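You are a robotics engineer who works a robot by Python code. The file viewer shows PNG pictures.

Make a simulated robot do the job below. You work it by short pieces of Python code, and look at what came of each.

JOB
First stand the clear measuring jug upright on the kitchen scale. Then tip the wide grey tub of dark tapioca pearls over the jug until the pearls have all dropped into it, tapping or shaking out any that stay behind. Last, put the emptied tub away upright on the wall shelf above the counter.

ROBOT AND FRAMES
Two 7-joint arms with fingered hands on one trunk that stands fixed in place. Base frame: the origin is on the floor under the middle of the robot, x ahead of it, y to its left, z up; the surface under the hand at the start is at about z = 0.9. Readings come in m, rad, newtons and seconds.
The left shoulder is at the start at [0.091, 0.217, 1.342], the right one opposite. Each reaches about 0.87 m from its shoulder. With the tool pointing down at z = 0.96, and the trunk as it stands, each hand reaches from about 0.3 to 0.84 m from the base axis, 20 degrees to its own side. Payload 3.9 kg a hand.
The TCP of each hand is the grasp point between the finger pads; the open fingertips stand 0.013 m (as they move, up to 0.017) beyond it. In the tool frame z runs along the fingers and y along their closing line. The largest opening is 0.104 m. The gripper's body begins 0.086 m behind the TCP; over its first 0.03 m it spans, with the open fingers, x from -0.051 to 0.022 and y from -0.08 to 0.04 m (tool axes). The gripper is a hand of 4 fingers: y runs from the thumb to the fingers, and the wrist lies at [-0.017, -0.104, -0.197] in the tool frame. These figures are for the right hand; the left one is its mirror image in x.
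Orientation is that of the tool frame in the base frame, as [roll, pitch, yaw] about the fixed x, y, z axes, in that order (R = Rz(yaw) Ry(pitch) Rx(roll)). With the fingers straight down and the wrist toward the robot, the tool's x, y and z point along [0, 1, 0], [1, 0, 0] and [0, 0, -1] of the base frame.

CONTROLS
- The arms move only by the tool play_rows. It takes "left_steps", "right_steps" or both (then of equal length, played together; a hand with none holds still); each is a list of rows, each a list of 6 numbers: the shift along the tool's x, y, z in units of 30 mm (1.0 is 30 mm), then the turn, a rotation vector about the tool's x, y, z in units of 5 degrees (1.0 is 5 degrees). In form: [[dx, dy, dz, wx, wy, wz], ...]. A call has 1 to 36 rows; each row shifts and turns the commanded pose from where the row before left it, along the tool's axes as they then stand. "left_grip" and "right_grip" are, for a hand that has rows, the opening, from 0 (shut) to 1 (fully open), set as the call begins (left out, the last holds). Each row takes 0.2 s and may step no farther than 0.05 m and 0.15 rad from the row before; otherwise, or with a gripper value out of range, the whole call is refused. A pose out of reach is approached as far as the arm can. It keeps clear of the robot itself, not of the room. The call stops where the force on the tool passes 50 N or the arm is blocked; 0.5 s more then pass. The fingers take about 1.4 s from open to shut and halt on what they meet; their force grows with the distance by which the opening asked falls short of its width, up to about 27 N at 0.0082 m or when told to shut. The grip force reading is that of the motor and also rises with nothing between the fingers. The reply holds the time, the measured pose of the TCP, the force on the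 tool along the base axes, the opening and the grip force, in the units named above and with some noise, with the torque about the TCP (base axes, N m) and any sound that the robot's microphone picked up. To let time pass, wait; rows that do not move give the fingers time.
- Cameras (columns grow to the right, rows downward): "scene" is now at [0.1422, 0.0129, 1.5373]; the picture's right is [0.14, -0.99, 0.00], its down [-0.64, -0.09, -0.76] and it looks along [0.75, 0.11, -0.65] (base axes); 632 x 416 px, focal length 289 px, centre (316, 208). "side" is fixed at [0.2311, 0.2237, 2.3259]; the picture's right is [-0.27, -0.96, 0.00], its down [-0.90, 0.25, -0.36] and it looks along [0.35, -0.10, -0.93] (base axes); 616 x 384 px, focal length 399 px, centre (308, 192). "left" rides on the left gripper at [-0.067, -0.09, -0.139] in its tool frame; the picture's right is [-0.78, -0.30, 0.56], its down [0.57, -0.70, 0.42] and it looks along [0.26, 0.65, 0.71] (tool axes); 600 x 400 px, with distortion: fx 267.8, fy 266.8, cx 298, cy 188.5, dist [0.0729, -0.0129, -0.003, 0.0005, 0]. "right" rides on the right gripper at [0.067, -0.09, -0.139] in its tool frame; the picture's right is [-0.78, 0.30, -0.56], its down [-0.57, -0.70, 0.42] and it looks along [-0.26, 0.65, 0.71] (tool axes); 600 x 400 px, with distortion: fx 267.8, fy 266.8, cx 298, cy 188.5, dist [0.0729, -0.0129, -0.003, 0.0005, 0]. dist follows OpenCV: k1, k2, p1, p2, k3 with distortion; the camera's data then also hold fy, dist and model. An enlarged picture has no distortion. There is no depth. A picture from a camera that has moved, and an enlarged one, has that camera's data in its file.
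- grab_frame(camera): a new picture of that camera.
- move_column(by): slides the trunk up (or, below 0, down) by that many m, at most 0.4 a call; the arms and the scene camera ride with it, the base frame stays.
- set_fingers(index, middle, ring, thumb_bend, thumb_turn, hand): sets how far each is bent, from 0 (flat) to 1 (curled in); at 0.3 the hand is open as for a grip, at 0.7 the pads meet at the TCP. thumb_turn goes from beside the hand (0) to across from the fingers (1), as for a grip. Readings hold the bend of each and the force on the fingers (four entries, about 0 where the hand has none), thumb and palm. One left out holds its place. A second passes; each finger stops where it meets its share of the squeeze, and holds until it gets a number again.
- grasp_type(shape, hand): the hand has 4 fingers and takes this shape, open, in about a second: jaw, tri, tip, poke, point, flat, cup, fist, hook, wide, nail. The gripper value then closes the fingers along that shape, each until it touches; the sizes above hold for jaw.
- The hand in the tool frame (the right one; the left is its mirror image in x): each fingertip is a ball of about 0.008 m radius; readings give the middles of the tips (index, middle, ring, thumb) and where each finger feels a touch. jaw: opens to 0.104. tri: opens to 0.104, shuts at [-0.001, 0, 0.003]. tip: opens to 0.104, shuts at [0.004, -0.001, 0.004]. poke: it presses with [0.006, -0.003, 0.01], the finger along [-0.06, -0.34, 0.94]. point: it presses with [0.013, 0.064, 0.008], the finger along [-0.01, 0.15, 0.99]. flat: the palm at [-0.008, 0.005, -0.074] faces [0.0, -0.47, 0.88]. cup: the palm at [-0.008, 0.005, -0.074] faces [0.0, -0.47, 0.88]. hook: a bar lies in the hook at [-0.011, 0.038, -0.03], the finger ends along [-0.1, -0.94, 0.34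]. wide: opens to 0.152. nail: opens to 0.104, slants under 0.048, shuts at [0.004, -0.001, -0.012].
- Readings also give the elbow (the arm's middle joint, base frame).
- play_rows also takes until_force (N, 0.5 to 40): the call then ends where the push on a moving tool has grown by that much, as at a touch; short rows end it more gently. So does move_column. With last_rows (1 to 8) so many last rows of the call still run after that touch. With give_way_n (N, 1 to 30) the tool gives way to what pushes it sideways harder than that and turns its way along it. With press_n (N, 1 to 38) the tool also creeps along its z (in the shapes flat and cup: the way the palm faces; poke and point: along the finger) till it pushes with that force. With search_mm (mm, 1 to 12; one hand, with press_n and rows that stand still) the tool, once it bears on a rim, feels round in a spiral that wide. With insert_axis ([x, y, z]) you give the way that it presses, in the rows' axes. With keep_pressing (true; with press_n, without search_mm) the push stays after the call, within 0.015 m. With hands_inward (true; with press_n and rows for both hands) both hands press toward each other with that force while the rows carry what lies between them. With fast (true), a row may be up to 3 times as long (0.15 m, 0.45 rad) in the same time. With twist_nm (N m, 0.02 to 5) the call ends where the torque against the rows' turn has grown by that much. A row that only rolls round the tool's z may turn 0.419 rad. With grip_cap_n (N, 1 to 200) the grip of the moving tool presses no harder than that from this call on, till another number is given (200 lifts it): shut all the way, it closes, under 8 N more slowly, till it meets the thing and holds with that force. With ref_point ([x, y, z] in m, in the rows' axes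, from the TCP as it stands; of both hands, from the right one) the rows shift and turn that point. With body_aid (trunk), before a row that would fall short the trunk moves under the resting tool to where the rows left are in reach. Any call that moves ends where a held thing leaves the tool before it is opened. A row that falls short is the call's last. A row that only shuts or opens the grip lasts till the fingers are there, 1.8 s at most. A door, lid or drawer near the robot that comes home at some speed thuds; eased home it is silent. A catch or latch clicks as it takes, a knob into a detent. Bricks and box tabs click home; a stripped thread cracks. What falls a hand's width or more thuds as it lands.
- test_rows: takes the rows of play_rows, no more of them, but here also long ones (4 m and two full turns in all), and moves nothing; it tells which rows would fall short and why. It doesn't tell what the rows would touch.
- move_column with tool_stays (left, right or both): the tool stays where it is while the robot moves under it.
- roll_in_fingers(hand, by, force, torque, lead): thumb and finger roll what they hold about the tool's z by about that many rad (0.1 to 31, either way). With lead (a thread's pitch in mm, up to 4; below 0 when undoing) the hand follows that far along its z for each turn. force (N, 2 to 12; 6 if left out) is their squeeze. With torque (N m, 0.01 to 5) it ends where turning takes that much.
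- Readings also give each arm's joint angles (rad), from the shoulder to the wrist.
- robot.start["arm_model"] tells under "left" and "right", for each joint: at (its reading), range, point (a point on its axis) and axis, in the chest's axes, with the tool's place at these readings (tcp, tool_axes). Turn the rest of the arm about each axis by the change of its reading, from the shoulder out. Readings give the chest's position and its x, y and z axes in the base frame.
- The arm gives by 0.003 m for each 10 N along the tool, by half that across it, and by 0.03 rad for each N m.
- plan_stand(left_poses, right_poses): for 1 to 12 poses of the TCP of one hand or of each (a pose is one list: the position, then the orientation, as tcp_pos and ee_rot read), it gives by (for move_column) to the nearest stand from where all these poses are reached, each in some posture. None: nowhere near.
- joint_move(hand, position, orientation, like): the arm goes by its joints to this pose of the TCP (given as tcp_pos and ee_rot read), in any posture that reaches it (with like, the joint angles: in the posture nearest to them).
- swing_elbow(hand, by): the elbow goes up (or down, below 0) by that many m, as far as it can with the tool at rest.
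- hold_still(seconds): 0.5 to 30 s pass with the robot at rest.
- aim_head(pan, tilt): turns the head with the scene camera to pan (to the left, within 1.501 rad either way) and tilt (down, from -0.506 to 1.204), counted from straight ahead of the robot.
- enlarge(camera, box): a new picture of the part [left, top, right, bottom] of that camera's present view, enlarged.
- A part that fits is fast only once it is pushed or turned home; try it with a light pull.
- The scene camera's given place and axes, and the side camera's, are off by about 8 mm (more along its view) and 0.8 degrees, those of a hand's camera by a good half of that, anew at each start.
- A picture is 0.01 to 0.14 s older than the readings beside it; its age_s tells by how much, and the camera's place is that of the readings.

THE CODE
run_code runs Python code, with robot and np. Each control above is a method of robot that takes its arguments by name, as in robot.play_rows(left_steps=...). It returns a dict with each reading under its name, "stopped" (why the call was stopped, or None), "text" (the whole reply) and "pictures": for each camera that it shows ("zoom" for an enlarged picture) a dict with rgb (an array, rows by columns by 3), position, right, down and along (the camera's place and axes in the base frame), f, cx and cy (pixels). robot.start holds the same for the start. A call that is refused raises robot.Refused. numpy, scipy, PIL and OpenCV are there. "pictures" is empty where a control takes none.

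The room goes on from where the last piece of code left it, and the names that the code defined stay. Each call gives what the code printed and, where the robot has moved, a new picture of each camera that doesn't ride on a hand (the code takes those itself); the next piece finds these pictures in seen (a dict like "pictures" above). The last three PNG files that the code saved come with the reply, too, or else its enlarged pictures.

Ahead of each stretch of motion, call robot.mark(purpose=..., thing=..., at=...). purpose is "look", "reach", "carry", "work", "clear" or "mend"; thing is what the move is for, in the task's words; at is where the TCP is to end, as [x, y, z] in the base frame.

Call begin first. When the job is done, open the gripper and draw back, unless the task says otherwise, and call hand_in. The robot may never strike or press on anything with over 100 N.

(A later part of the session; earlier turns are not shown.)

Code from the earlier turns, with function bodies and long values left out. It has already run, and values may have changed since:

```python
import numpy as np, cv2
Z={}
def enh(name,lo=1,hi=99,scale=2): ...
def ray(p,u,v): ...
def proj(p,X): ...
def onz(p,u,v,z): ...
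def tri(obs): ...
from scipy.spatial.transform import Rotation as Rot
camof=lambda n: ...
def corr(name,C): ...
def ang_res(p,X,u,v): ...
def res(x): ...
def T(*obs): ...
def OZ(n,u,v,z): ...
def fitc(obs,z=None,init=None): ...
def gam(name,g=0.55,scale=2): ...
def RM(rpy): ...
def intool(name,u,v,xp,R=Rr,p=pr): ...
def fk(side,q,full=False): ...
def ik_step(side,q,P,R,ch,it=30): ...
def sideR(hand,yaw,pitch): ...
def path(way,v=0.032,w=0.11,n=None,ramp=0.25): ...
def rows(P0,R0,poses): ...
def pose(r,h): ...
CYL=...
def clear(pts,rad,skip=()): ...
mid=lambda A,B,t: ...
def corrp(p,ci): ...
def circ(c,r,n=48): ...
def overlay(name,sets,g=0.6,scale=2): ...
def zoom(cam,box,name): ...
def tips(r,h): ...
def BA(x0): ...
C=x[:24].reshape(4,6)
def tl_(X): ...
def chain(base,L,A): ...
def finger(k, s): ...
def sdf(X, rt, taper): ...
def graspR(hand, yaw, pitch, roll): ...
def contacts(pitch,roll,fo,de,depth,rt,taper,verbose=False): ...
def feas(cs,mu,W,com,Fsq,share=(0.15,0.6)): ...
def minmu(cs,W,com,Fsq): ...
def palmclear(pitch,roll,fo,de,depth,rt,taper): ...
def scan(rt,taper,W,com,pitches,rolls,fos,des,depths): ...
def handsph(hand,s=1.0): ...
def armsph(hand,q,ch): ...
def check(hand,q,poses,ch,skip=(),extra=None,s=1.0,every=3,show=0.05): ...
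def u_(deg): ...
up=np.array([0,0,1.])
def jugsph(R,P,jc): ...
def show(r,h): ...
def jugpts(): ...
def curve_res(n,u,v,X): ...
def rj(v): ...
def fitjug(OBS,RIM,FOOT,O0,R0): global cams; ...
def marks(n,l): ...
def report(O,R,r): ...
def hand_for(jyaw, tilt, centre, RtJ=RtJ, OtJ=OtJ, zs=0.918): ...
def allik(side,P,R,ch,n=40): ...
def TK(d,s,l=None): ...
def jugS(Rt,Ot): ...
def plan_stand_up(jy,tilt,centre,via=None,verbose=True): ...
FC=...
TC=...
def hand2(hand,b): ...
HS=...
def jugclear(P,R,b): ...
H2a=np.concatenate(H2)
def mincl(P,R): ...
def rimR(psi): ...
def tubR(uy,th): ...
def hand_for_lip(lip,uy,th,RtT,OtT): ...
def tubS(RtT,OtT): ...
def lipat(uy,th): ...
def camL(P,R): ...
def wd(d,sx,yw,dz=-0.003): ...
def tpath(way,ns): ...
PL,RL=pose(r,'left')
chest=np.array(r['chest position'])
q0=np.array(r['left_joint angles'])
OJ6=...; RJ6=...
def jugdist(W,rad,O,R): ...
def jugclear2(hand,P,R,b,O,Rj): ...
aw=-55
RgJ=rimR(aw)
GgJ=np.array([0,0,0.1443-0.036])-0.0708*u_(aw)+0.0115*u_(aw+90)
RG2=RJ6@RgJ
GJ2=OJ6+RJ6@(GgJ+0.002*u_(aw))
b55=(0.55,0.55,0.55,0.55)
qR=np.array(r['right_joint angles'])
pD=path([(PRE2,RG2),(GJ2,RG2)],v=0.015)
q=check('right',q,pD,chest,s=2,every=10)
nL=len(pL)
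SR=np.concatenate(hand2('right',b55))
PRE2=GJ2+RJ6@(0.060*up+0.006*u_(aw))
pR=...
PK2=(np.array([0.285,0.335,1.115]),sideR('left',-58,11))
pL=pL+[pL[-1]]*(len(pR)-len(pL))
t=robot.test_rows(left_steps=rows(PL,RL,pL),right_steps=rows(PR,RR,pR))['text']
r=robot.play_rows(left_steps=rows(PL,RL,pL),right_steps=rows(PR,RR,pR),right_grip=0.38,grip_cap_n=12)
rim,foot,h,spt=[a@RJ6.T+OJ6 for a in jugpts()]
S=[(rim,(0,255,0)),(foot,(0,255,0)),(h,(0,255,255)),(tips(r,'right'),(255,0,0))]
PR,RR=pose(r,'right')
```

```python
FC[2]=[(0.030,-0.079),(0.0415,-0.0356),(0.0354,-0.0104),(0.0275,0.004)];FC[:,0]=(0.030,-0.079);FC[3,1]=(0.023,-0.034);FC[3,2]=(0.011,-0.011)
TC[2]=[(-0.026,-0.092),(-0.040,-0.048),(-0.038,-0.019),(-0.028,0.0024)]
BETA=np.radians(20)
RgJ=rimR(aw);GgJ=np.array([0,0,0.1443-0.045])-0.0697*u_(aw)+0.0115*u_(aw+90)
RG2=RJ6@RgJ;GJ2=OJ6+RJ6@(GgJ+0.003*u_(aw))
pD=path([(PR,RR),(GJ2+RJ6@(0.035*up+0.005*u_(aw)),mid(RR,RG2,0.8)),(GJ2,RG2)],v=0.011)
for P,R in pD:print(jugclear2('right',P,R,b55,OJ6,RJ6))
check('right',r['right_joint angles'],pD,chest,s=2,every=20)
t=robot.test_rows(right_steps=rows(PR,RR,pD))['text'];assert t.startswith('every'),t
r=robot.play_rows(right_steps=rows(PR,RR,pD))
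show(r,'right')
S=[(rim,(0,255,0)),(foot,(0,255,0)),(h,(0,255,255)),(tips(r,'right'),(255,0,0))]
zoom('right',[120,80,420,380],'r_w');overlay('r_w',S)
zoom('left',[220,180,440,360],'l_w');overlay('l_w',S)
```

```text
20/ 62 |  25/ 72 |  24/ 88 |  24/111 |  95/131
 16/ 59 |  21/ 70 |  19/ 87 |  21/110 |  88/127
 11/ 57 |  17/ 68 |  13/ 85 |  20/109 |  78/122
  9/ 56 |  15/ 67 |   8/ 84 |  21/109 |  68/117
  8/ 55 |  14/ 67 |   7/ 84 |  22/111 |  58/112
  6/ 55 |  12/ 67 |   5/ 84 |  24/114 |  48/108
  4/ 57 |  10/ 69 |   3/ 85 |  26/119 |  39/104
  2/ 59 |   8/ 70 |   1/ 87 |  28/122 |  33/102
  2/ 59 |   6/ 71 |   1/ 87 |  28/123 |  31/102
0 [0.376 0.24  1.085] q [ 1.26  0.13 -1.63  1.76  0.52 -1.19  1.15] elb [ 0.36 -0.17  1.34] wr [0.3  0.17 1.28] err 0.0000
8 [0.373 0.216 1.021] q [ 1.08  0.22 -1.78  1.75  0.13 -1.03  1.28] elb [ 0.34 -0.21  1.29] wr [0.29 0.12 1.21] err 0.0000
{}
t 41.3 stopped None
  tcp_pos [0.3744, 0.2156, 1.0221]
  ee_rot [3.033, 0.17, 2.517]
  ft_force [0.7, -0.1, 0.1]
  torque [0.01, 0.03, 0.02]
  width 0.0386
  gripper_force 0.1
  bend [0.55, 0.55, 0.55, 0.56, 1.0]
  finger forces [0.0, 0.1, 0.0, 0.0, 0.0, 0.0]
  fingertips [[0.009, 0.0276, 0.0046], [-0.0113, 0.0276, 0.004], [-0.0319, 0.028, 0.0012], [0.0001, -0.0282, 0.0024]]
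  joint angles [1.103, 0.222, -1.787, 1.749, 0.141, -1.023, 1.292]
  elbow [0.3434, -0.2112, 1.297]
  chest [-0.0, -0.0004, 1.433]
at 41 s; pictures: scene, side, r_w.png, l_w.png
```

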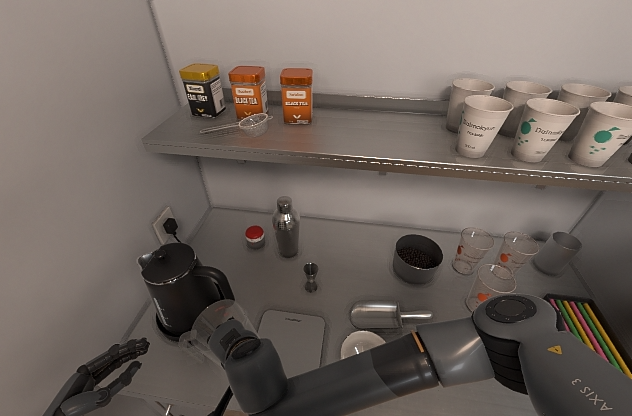

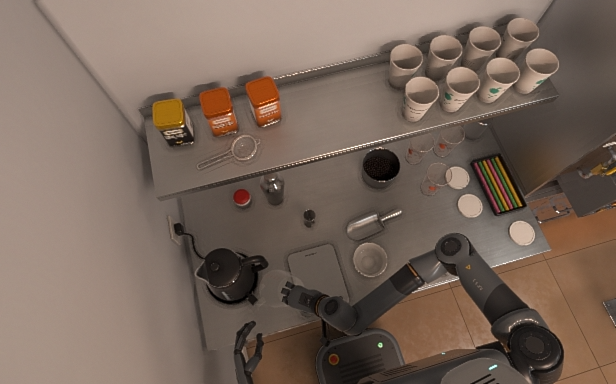

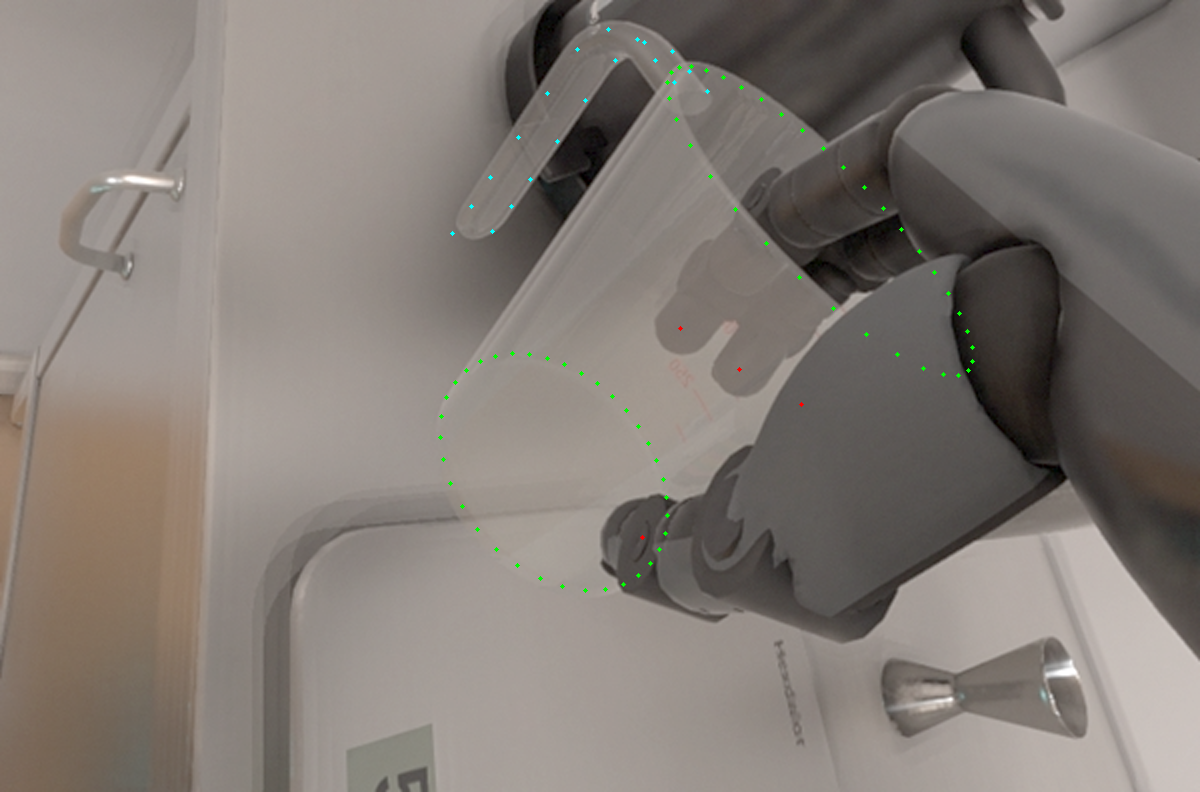

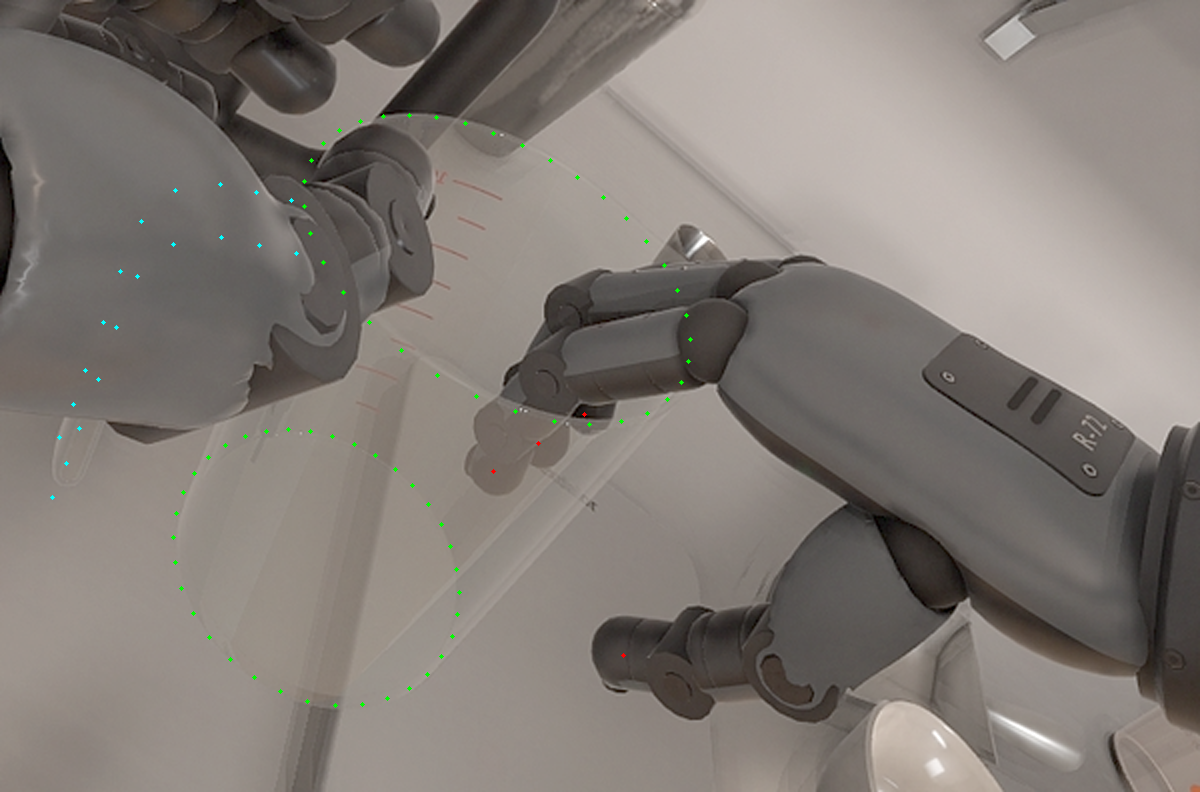

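```python
r=robot.set_fingers(index=0.60,middle=0.62,ring=0.58,thumb_bend=0.90,hand='right')
show(r,'right')
r=robot.hold_still(seconds=1.5)
show(r,'right');print(r['right_mean force'])
S=[(rim,(0,255,0)),(foot,(0,255,0)),(h,(0,255,255)),(tips(r,'right'),(255,0,0))]
zoom('right',[120,80,420,380],'r_x');overlay('r_x',S)
zoom('left',[220,180,440,360],'l_x');overlay('l_x',S)
```

```text
t 42.6 stopped None
  tcp_pos [0.3743, 0.2155, 1.022]
  ee_rot [3.033, 0.17, 2.517]
  ft_force [0.1, -0.5, -0.2]
  torque [-0.02, 0.05, -0.05]
  width 0.0039
  gripper_force 5.0
  bend [0.59, 0.61, 0.57, 0.79, 1.0]
  finger forces [4.2, 0.7, 0.5, 0.0, 5.1, 0.0]
  fingertips [[0.0092, 0.0212, 0.0046], [-0.0112, 0.0194, 0.0038], [-0.0321, 0.0241, 0.0009], [0.0063, 0.0057, -0.0069]]
  joint angles [1.103, 0.222, -1.787, 1.749, 0.143, -1.023, 1.292]
  elbow [0.3434, -0.2112, 1.297]
  right_touch [[0.0139, 0.0281, -0.0384], [-0.0117, 0.0123, 0.0015], [-0.0342, 0.0191, -0.0014], [0.0039, 0.0119, -0.0051]]
  chest [-0.0, -0.0005, 1.433]
t 44.1 stopped None
  tcp_pos [0.3744, 0.2158, 1.0217]
  ee_rot [3.035, 0.168, 2.518]
  ft_force [-0.5, 0.6, -0.6]
  torque [-0.08, 0.06, -0.01]
  width 0.0034
  gripper_force 8.0
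  bend [0.59, 0.62, 0.57, 0.78, 1.0]
  finger forces [5.2, 2.5, 0.6, 0.0, 7.9, 0.0]
  fingertips [[0.0093, 0.0213, 0.0041], [-0.0106, 0.0179, 0.0043], [-0.0318, 0.0257, 0.0002], [0.0074, 0.0068, -0.0063]]
  joint angles [1.103, 0.222, -1.787, 1.747, 0.145, -1.023, 1.29]
  elbow [0.3434, -0.2112, 1.297]
  right_touch [[0.0134, 0.0271, -0.0388], [-0.0112, 0.0127, 0.0025], [-0.034, 0.0179, -0.0015], [0.0044, 0.0117, -0.0045]]
  chest [0.0001, -0.0002, 1.433]
[0.02, 0.24, -0.21]
at 44 s; pictures: scene, side, r_x.png, l_x.png
```

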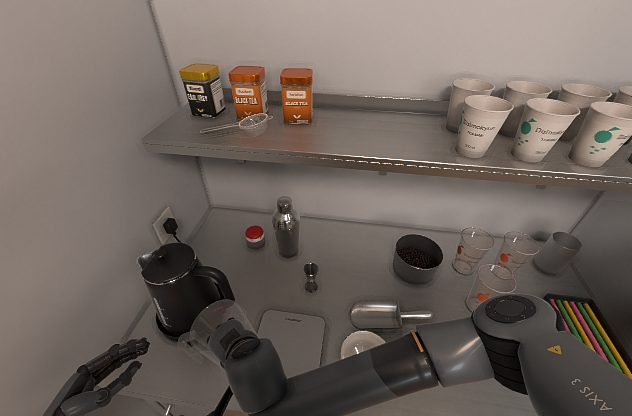

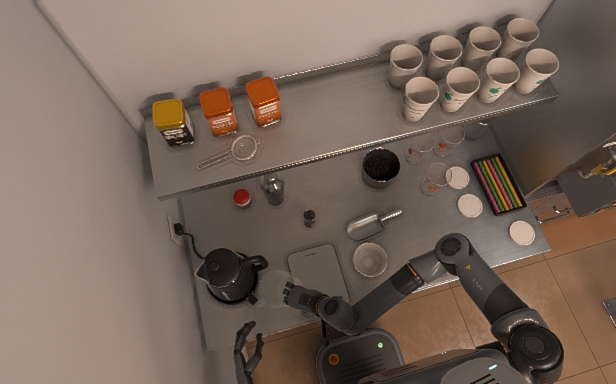

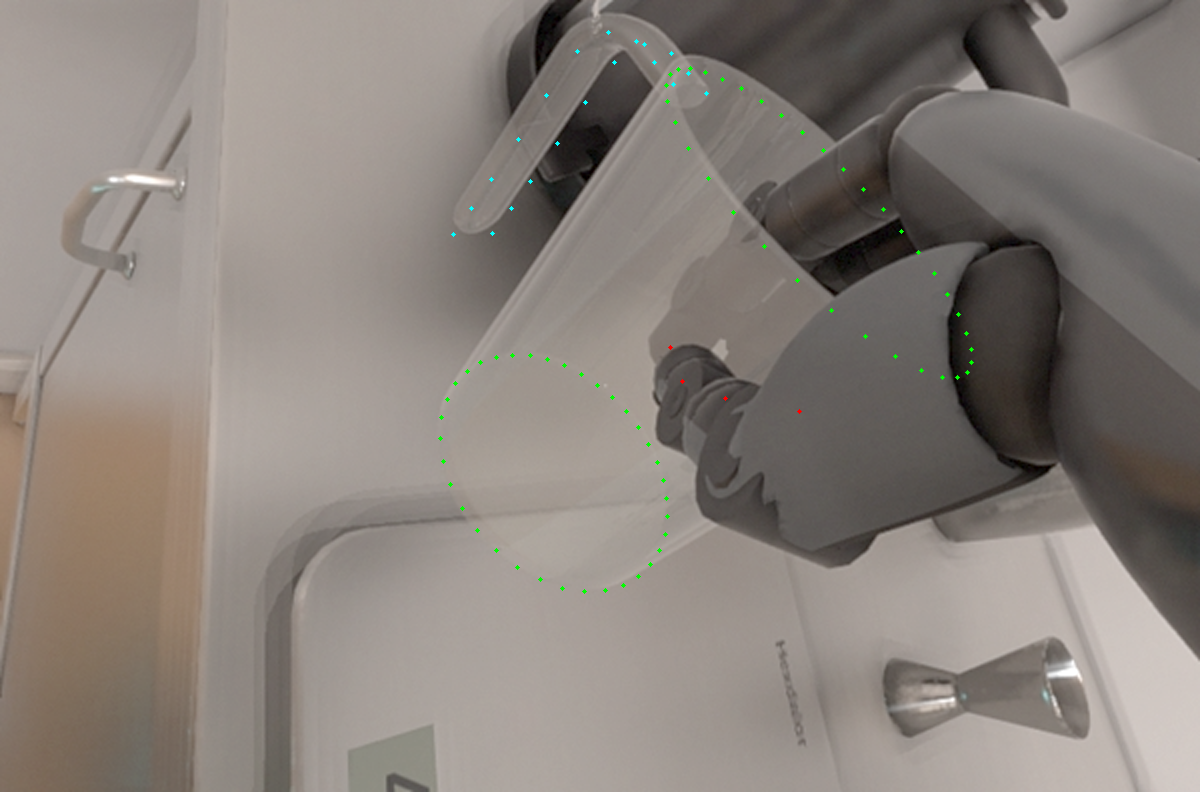

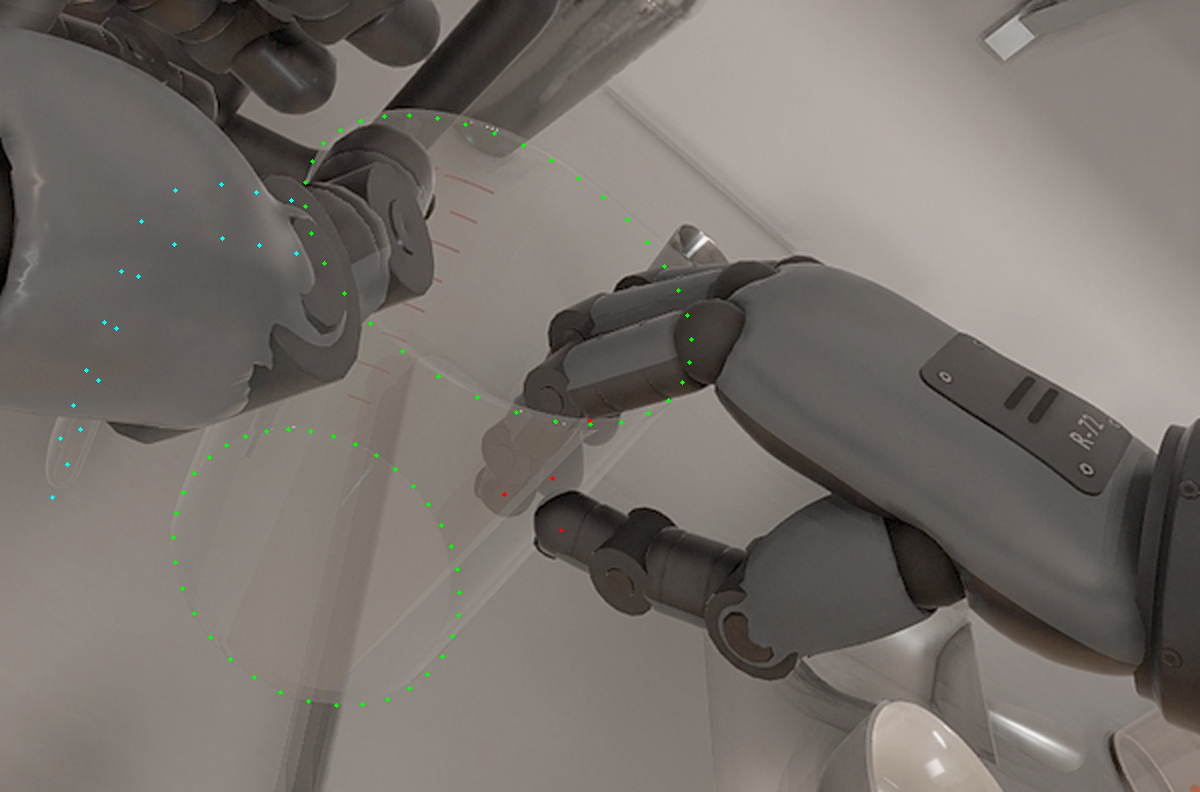

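```python
PR,RR=pose(r,'right');chest=np.array(r['chest position'])
OJ7,RJ7=fitjug(marks('l_x',[(447,175),(494,193)]),
  [('l_x',410,110),('l_x',490,128),('l_x',440,376),('l_x',520,411),('l_x',578,424),('r_x',682,57),('r_x',760,92),('r_x',680,135),('r_x',740,213),('r_x',810,280)],[('l_x',174,540),('l_x',293,428),('l_x',340,705),('l_x',458,590),('r_x',441,420),('r_x',520,354),('r_x',590,592),('r_x',665,520)],OJ6,RJ6)
print(OJ7-OJ6,np.degrees(Rot.from_matrix(RJ7@RJ6.T).as_rotvec()))
RtJ=RR.T@RJ7;OtJ=RR.T@(OJ7-PR)
def hj(O,Rj):R=Rj@RtJ.T;return O-R@OtJ,R
RJE=np.c_[u_(95),u_(185),up];OJE=np.array([0.455,0.133,0.918])
way=[(PR,RR),hj(OJ7+[0,-0.010,0.026],mid(RJ7,RJE,0.15)),hj(np.array([0.442,0.175,0.945]),mid(RJ7,RJE,0.7)),hj(OJE+0.010*up,RJE)]
pc=path(way,v=0.014,w=0.05)
check('right',r['right_joint angles'],pc,chest,s=2,extra=jugS(RtJ,OtJ),every=5)
print([round(float((circ((0,0,0),0.048)@(R@RtJ).T+P+R@OtJ)[:,2].min()),3) for P,R in pc])
t=robot.test_rows(right_steps=rows(PR,RR,pc))['text'];assert t.startswith('every'),t
robot.mark(purpose='mend',thing='clear measuring jug',at=[float(a) for a in hj(OJE,RJE)[0]])
r=robot.play_rows(right_steps=rows(PR,RR,pc)+[[0.0]*6]*2)
show(r,'right');print(r.get('right_mean force'))
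P_,R_=pose(r,'right')
rim,foot,h,spt=[a@(R_@RtJ).T+P_+R_@OtJ for a in jugpts()]
S=[(rim,(0,255,0)),(foot,(0,255,0)),(h,(0,255,255)),(tips(r,'right'),(255,0,0))]
zoom('right',[120,80,420,380],'r_y');overlay('r_y',S)
zoom('left',[240,200,460,380],'l_y');overlay('l_y',S)
zoom('side',[235,225,365,325],'d_y');overlay('d_y',S,0.7)
```

```text
res [-0.1 -0.9  0.6 -0.7  0.7 -0.2 -0.5 -0.7 -0.   0.6 -0.1  0.7  0.3 -0.1  0.3  1.1  0.1  0.4 -0.1  0.6  1.8  0.1]
[-0.0009  0.001   0.0026] [-0.2858 -0.5536  1.1687]
0 [0.374 0.215 1.024] q [ 1.1   0.22 -1.78  1.75  0.14 -1.03  1.29] elb [ 0.34 -0.21  1.3 ] wr [0.29 0.12 1.21] err 0.0000
5 [0.379 0.178 1.046] q [ 1.01  0.39 -1.75  1.91 -0.03 -1.06  1.39] elb [ 0.33 -0.26  1.29] wr [0.28 0.07 1.22] err 0.0000
10 [0.396 0.113 1.035] q [ 0.82  0.62 -1.72  1.98 -0.34 -0.95  1.57] elb [ 0.29 -0.34  1.27] wr [ 0.28 -0.    1.19] err 0.0000
13 [0.399 0.098 1.025] q [ 0.77  0.66 -1.7   1.96 -0.41 -0.91  1.6 ] elb [ 0.28 -0.35  1.26] wr [ 0.28 -0.02  1.18] err 0.0000
{'kettle': (0.042, 0), 'kettleh': (0.027, 0), 'kettleh2': (0.039, 0), 'klever': (0.021, 0), 'counter': (0.006, 0), 'scale': (0.005, 0)}
[0.904, 0.911, 0.923, 0.93, 0.932, 0.935, 0.938, 0.94, 0.941, 0.939, 0.935, 0.931, 0.929, 0.928]
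t 47.3 stopped None
  tcp_pos [0.4, 0.0978, 1.0251]
  ee_rot [2.795, -0.018, 2.255]
  ft_force [0.4, -0.1, -2.2]
  torque [-0.09, 0.11, 0.0]
  width 0.0034
  gripper_force 8.2
  bend [0.59, 0.62, 0.58, 0.78, 1.0]
  finger forces [5.4, 1.7, 0.8, 0.0, 7.7, 0.1]
  fingertips [[0.0091, 0.0219, 0.0037], [-0.0106, 0.0179, 0.0043], [-0.0312, 0.0238, -0.0001], [0.0074, 0.0068, -0.0063]]
  joint angles [0.846, 0.67, -1.772, 1.967, -0.428, -0.915, 1.693]
  elbow [0.2885, -0.3524, 1.2785]
  right_touch [[0.0145, 0.0283, -0.0369], [-0.0114, 0.0117, 0.0013], [-0.0337, 0.0186, -0.0017], [0.0046, 0.0121, -0.0036]]
  chest [-0.0, -0.0006, 1.4326]
[-0.14, -0.33, -1.29]
at 47 s; pictures: scene, side, r_y.png, l_y.png, d_y.png
```

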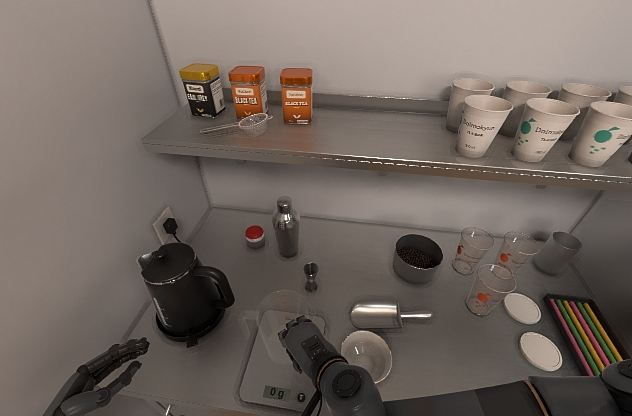

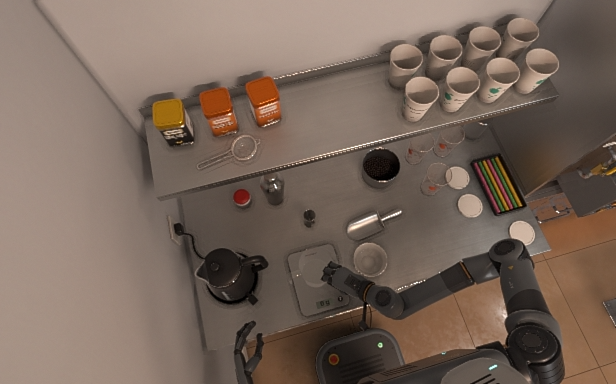

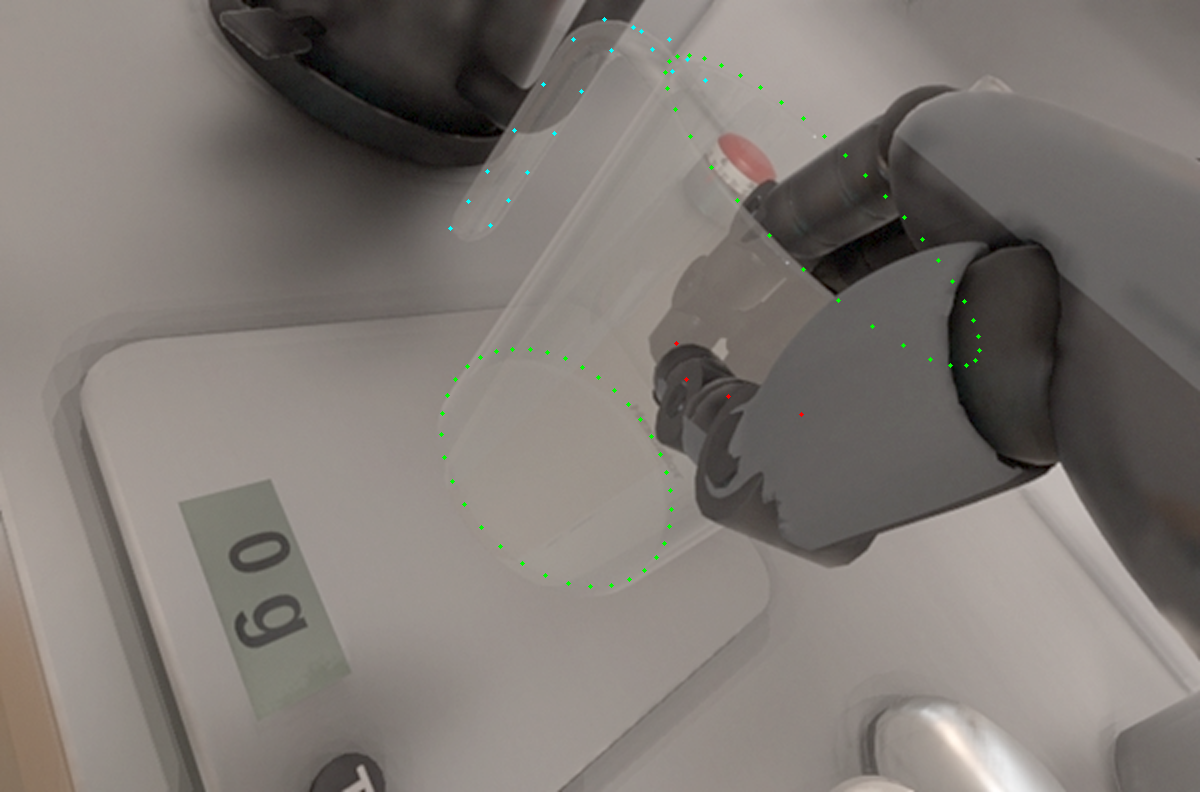

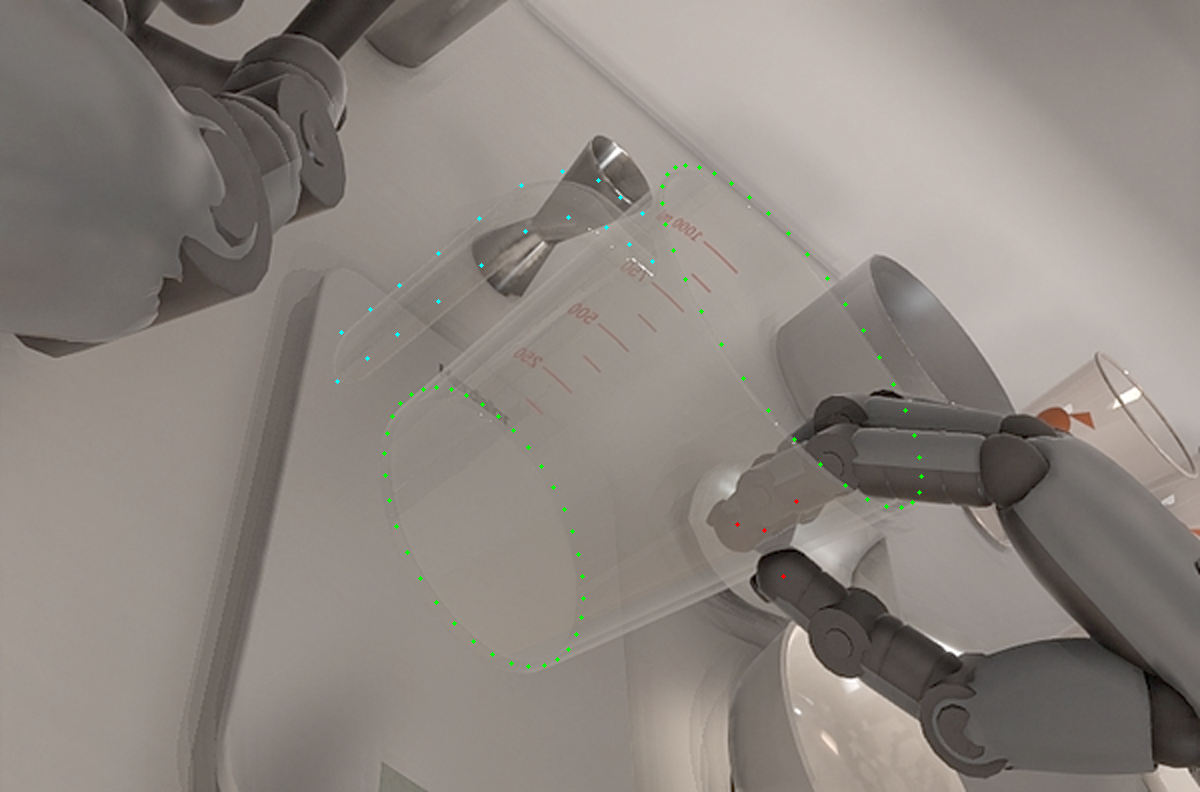

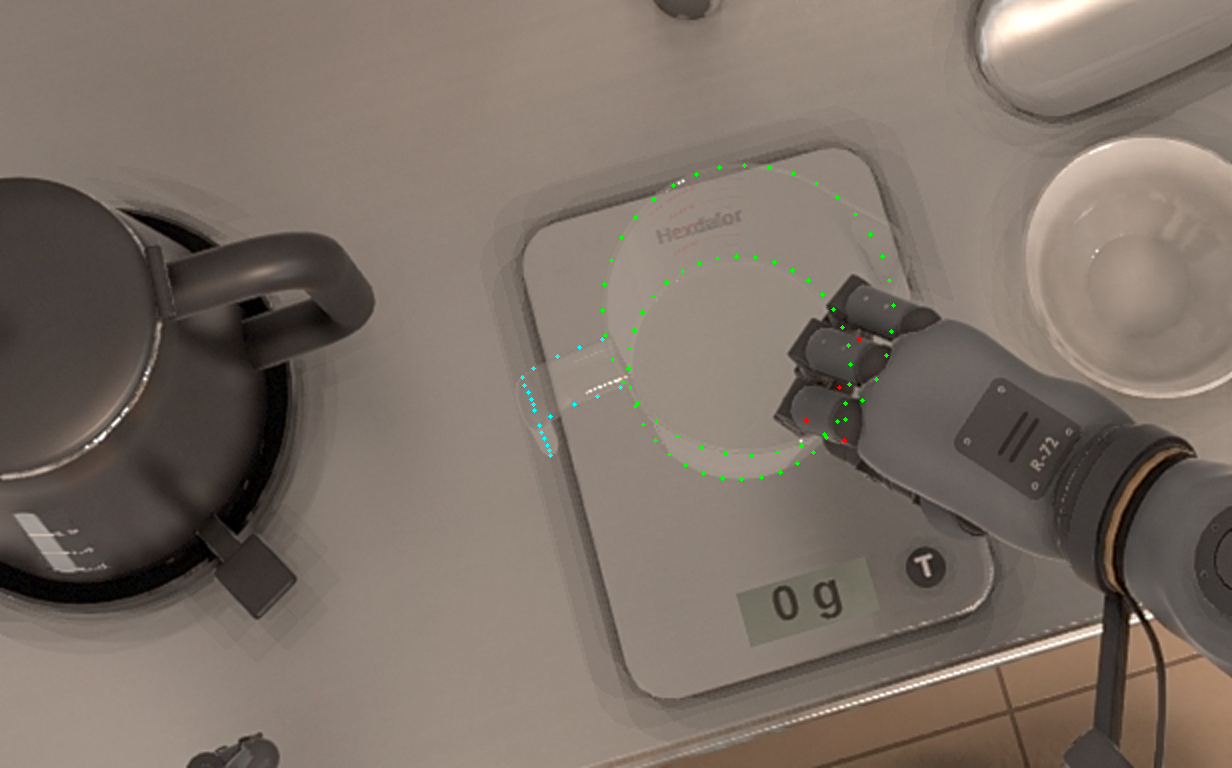

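```python
PR,RR=pose(r,'right')
robot.mark(purpose='carry',thing='clear measuring jug',at=[float(a) for a in PR-0.01*up])
pd=[(PR-up*z,RR) for z in(0.003,0.006,0.008,0.0095,0.011,0.0125)]
r=robot.play_rows(right_steps=rows(PR,RR,pd),until_force=2.2)
show(r,'right')
zoom('right',[120,80,420,380],'r_z');gam('r_z',0.7)
```

```text
t 48.7 stopped stopped in row 5 (right hand): the force on the tool changed by as much as was asked; the commanded pose now lies on the row's line, as far along as the tool got
  tcp_pos [0.4001, 0.0972, 1.0185]
  ee_rot [2.795, -0.018, 2.255]
  ft_force [0.4, 0.0, -1.1]
  torque [-0.07, 0.08, 0.0]
  width 0.0035
  gripper_force 7.3
  bend [0.59, 0.62, 0.58, 0.78, 1.0]
  finger forces [5.4, 1.7, 0.8, 0.0, 7.8, 0.1]
  fingertips [[0.0091, 0.0219, 0.0037], [-0.0106, 0.0179, 0.0043], [-0.0312, 0.0238, -0.0001], [0.0074, 0.0068, -0.0063]]
  joint angles [0.833, 0.661, -1.77, 1.944, -0.443, -0.904, 1.698]
  elbow [0.289, -0.3493, 1.2741]
  right_touch [[0.014, 0.0284, -0.0375], [-0.0111, 0.0111, 0.0023], [-0.0343, 0.018, -0.0019], [0.003, 0.0122, -0.0043]]
  chest [0.0003, -0.0003, 1.4326]
at 49 s; pictures: scene, side, r_z.png
```

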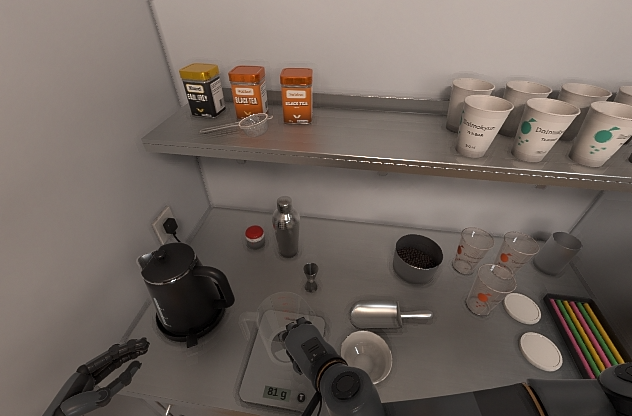

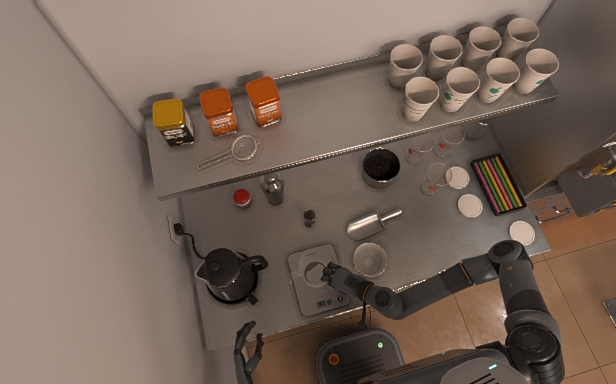

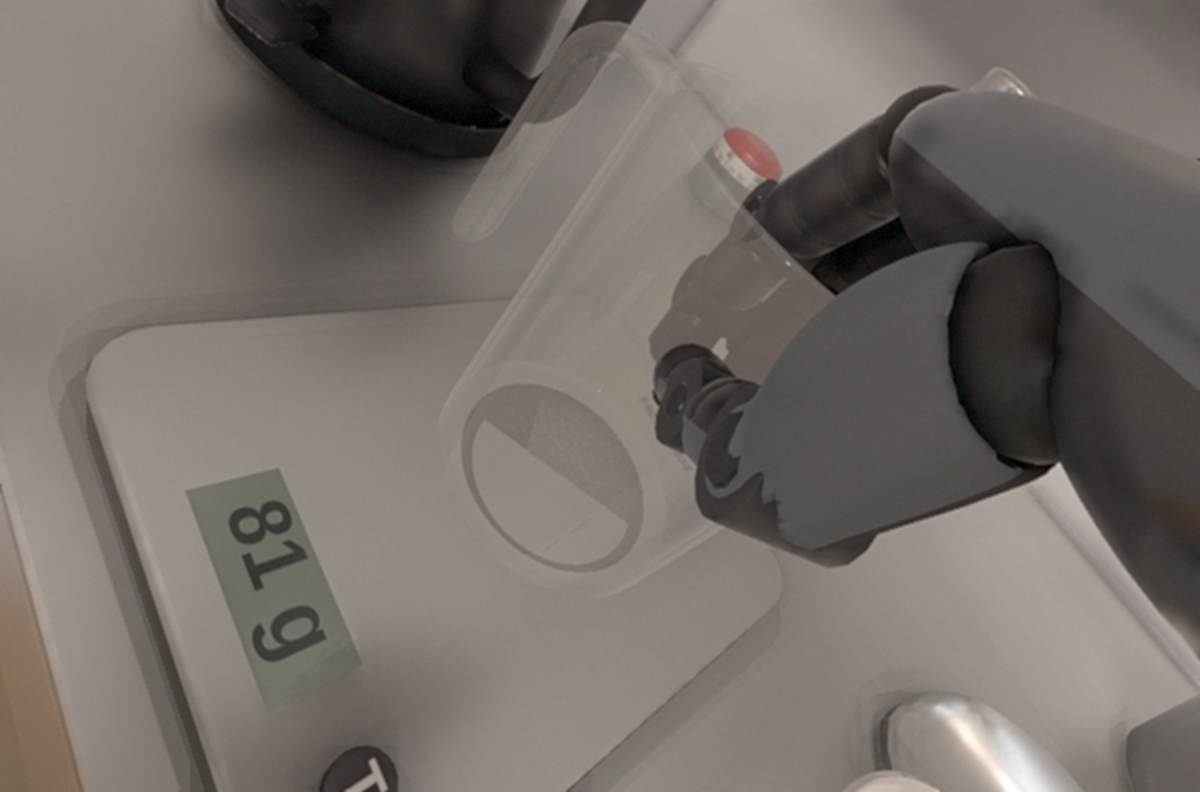

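```python
robot.mark(purpose='clear',thing='clear measuring jug',at=[float(a) for a in np.array(r['right_tcp_pos'])+0.09*up])
r=robot.set_fingers(index=0.53,middle=0.53,ring=0.53,thumb_bend=0.53,hand='right')
show(r,'right')
zoom('right',[120,80,420,380],'r_a');gam('r_a',0.7)
zoom('left',[240,200,460,380],'l_a');gam('l_a',0.7)
zoom('side',[275,230,365,315],'d_a');gam('d_a',0.7)
```

```text
t 50.0 stopped None
  tcp_pos [0.3996, 0.0967, 1.0191]
  ee_rot [2.792, -0.017, 2.257]
  ft_force [0.1, 0.0, 0.2]
  torque [0.02, 0.0, 0.02]
  width 0.045
  gripper_force 0.0
  bend [0.53, 0.53, 0.53, 0.52, 1.0]
  finger forces [0.0, 0.1, 0.1, 0.0, 0.0, 0.0]
  fingertips [[0.0096, 0.0302, 0.0038], [-0.0106, 0.03, 0.0042], [-0.0323, 0.0307, -0.0002], [-0.0001, -0.0298, 0.0015]]
  joint angles [0.831, 0.663, -1.77, 1.944, -0.45, -0.902, 1.702]
  elbow [0.2894, -0.3501, 1.2766]
  chest [-0.0001, -0.0005, 1.4326]
at 50 s; pictures: scene, side, r_a.png, l_a.png, d_a.png
```

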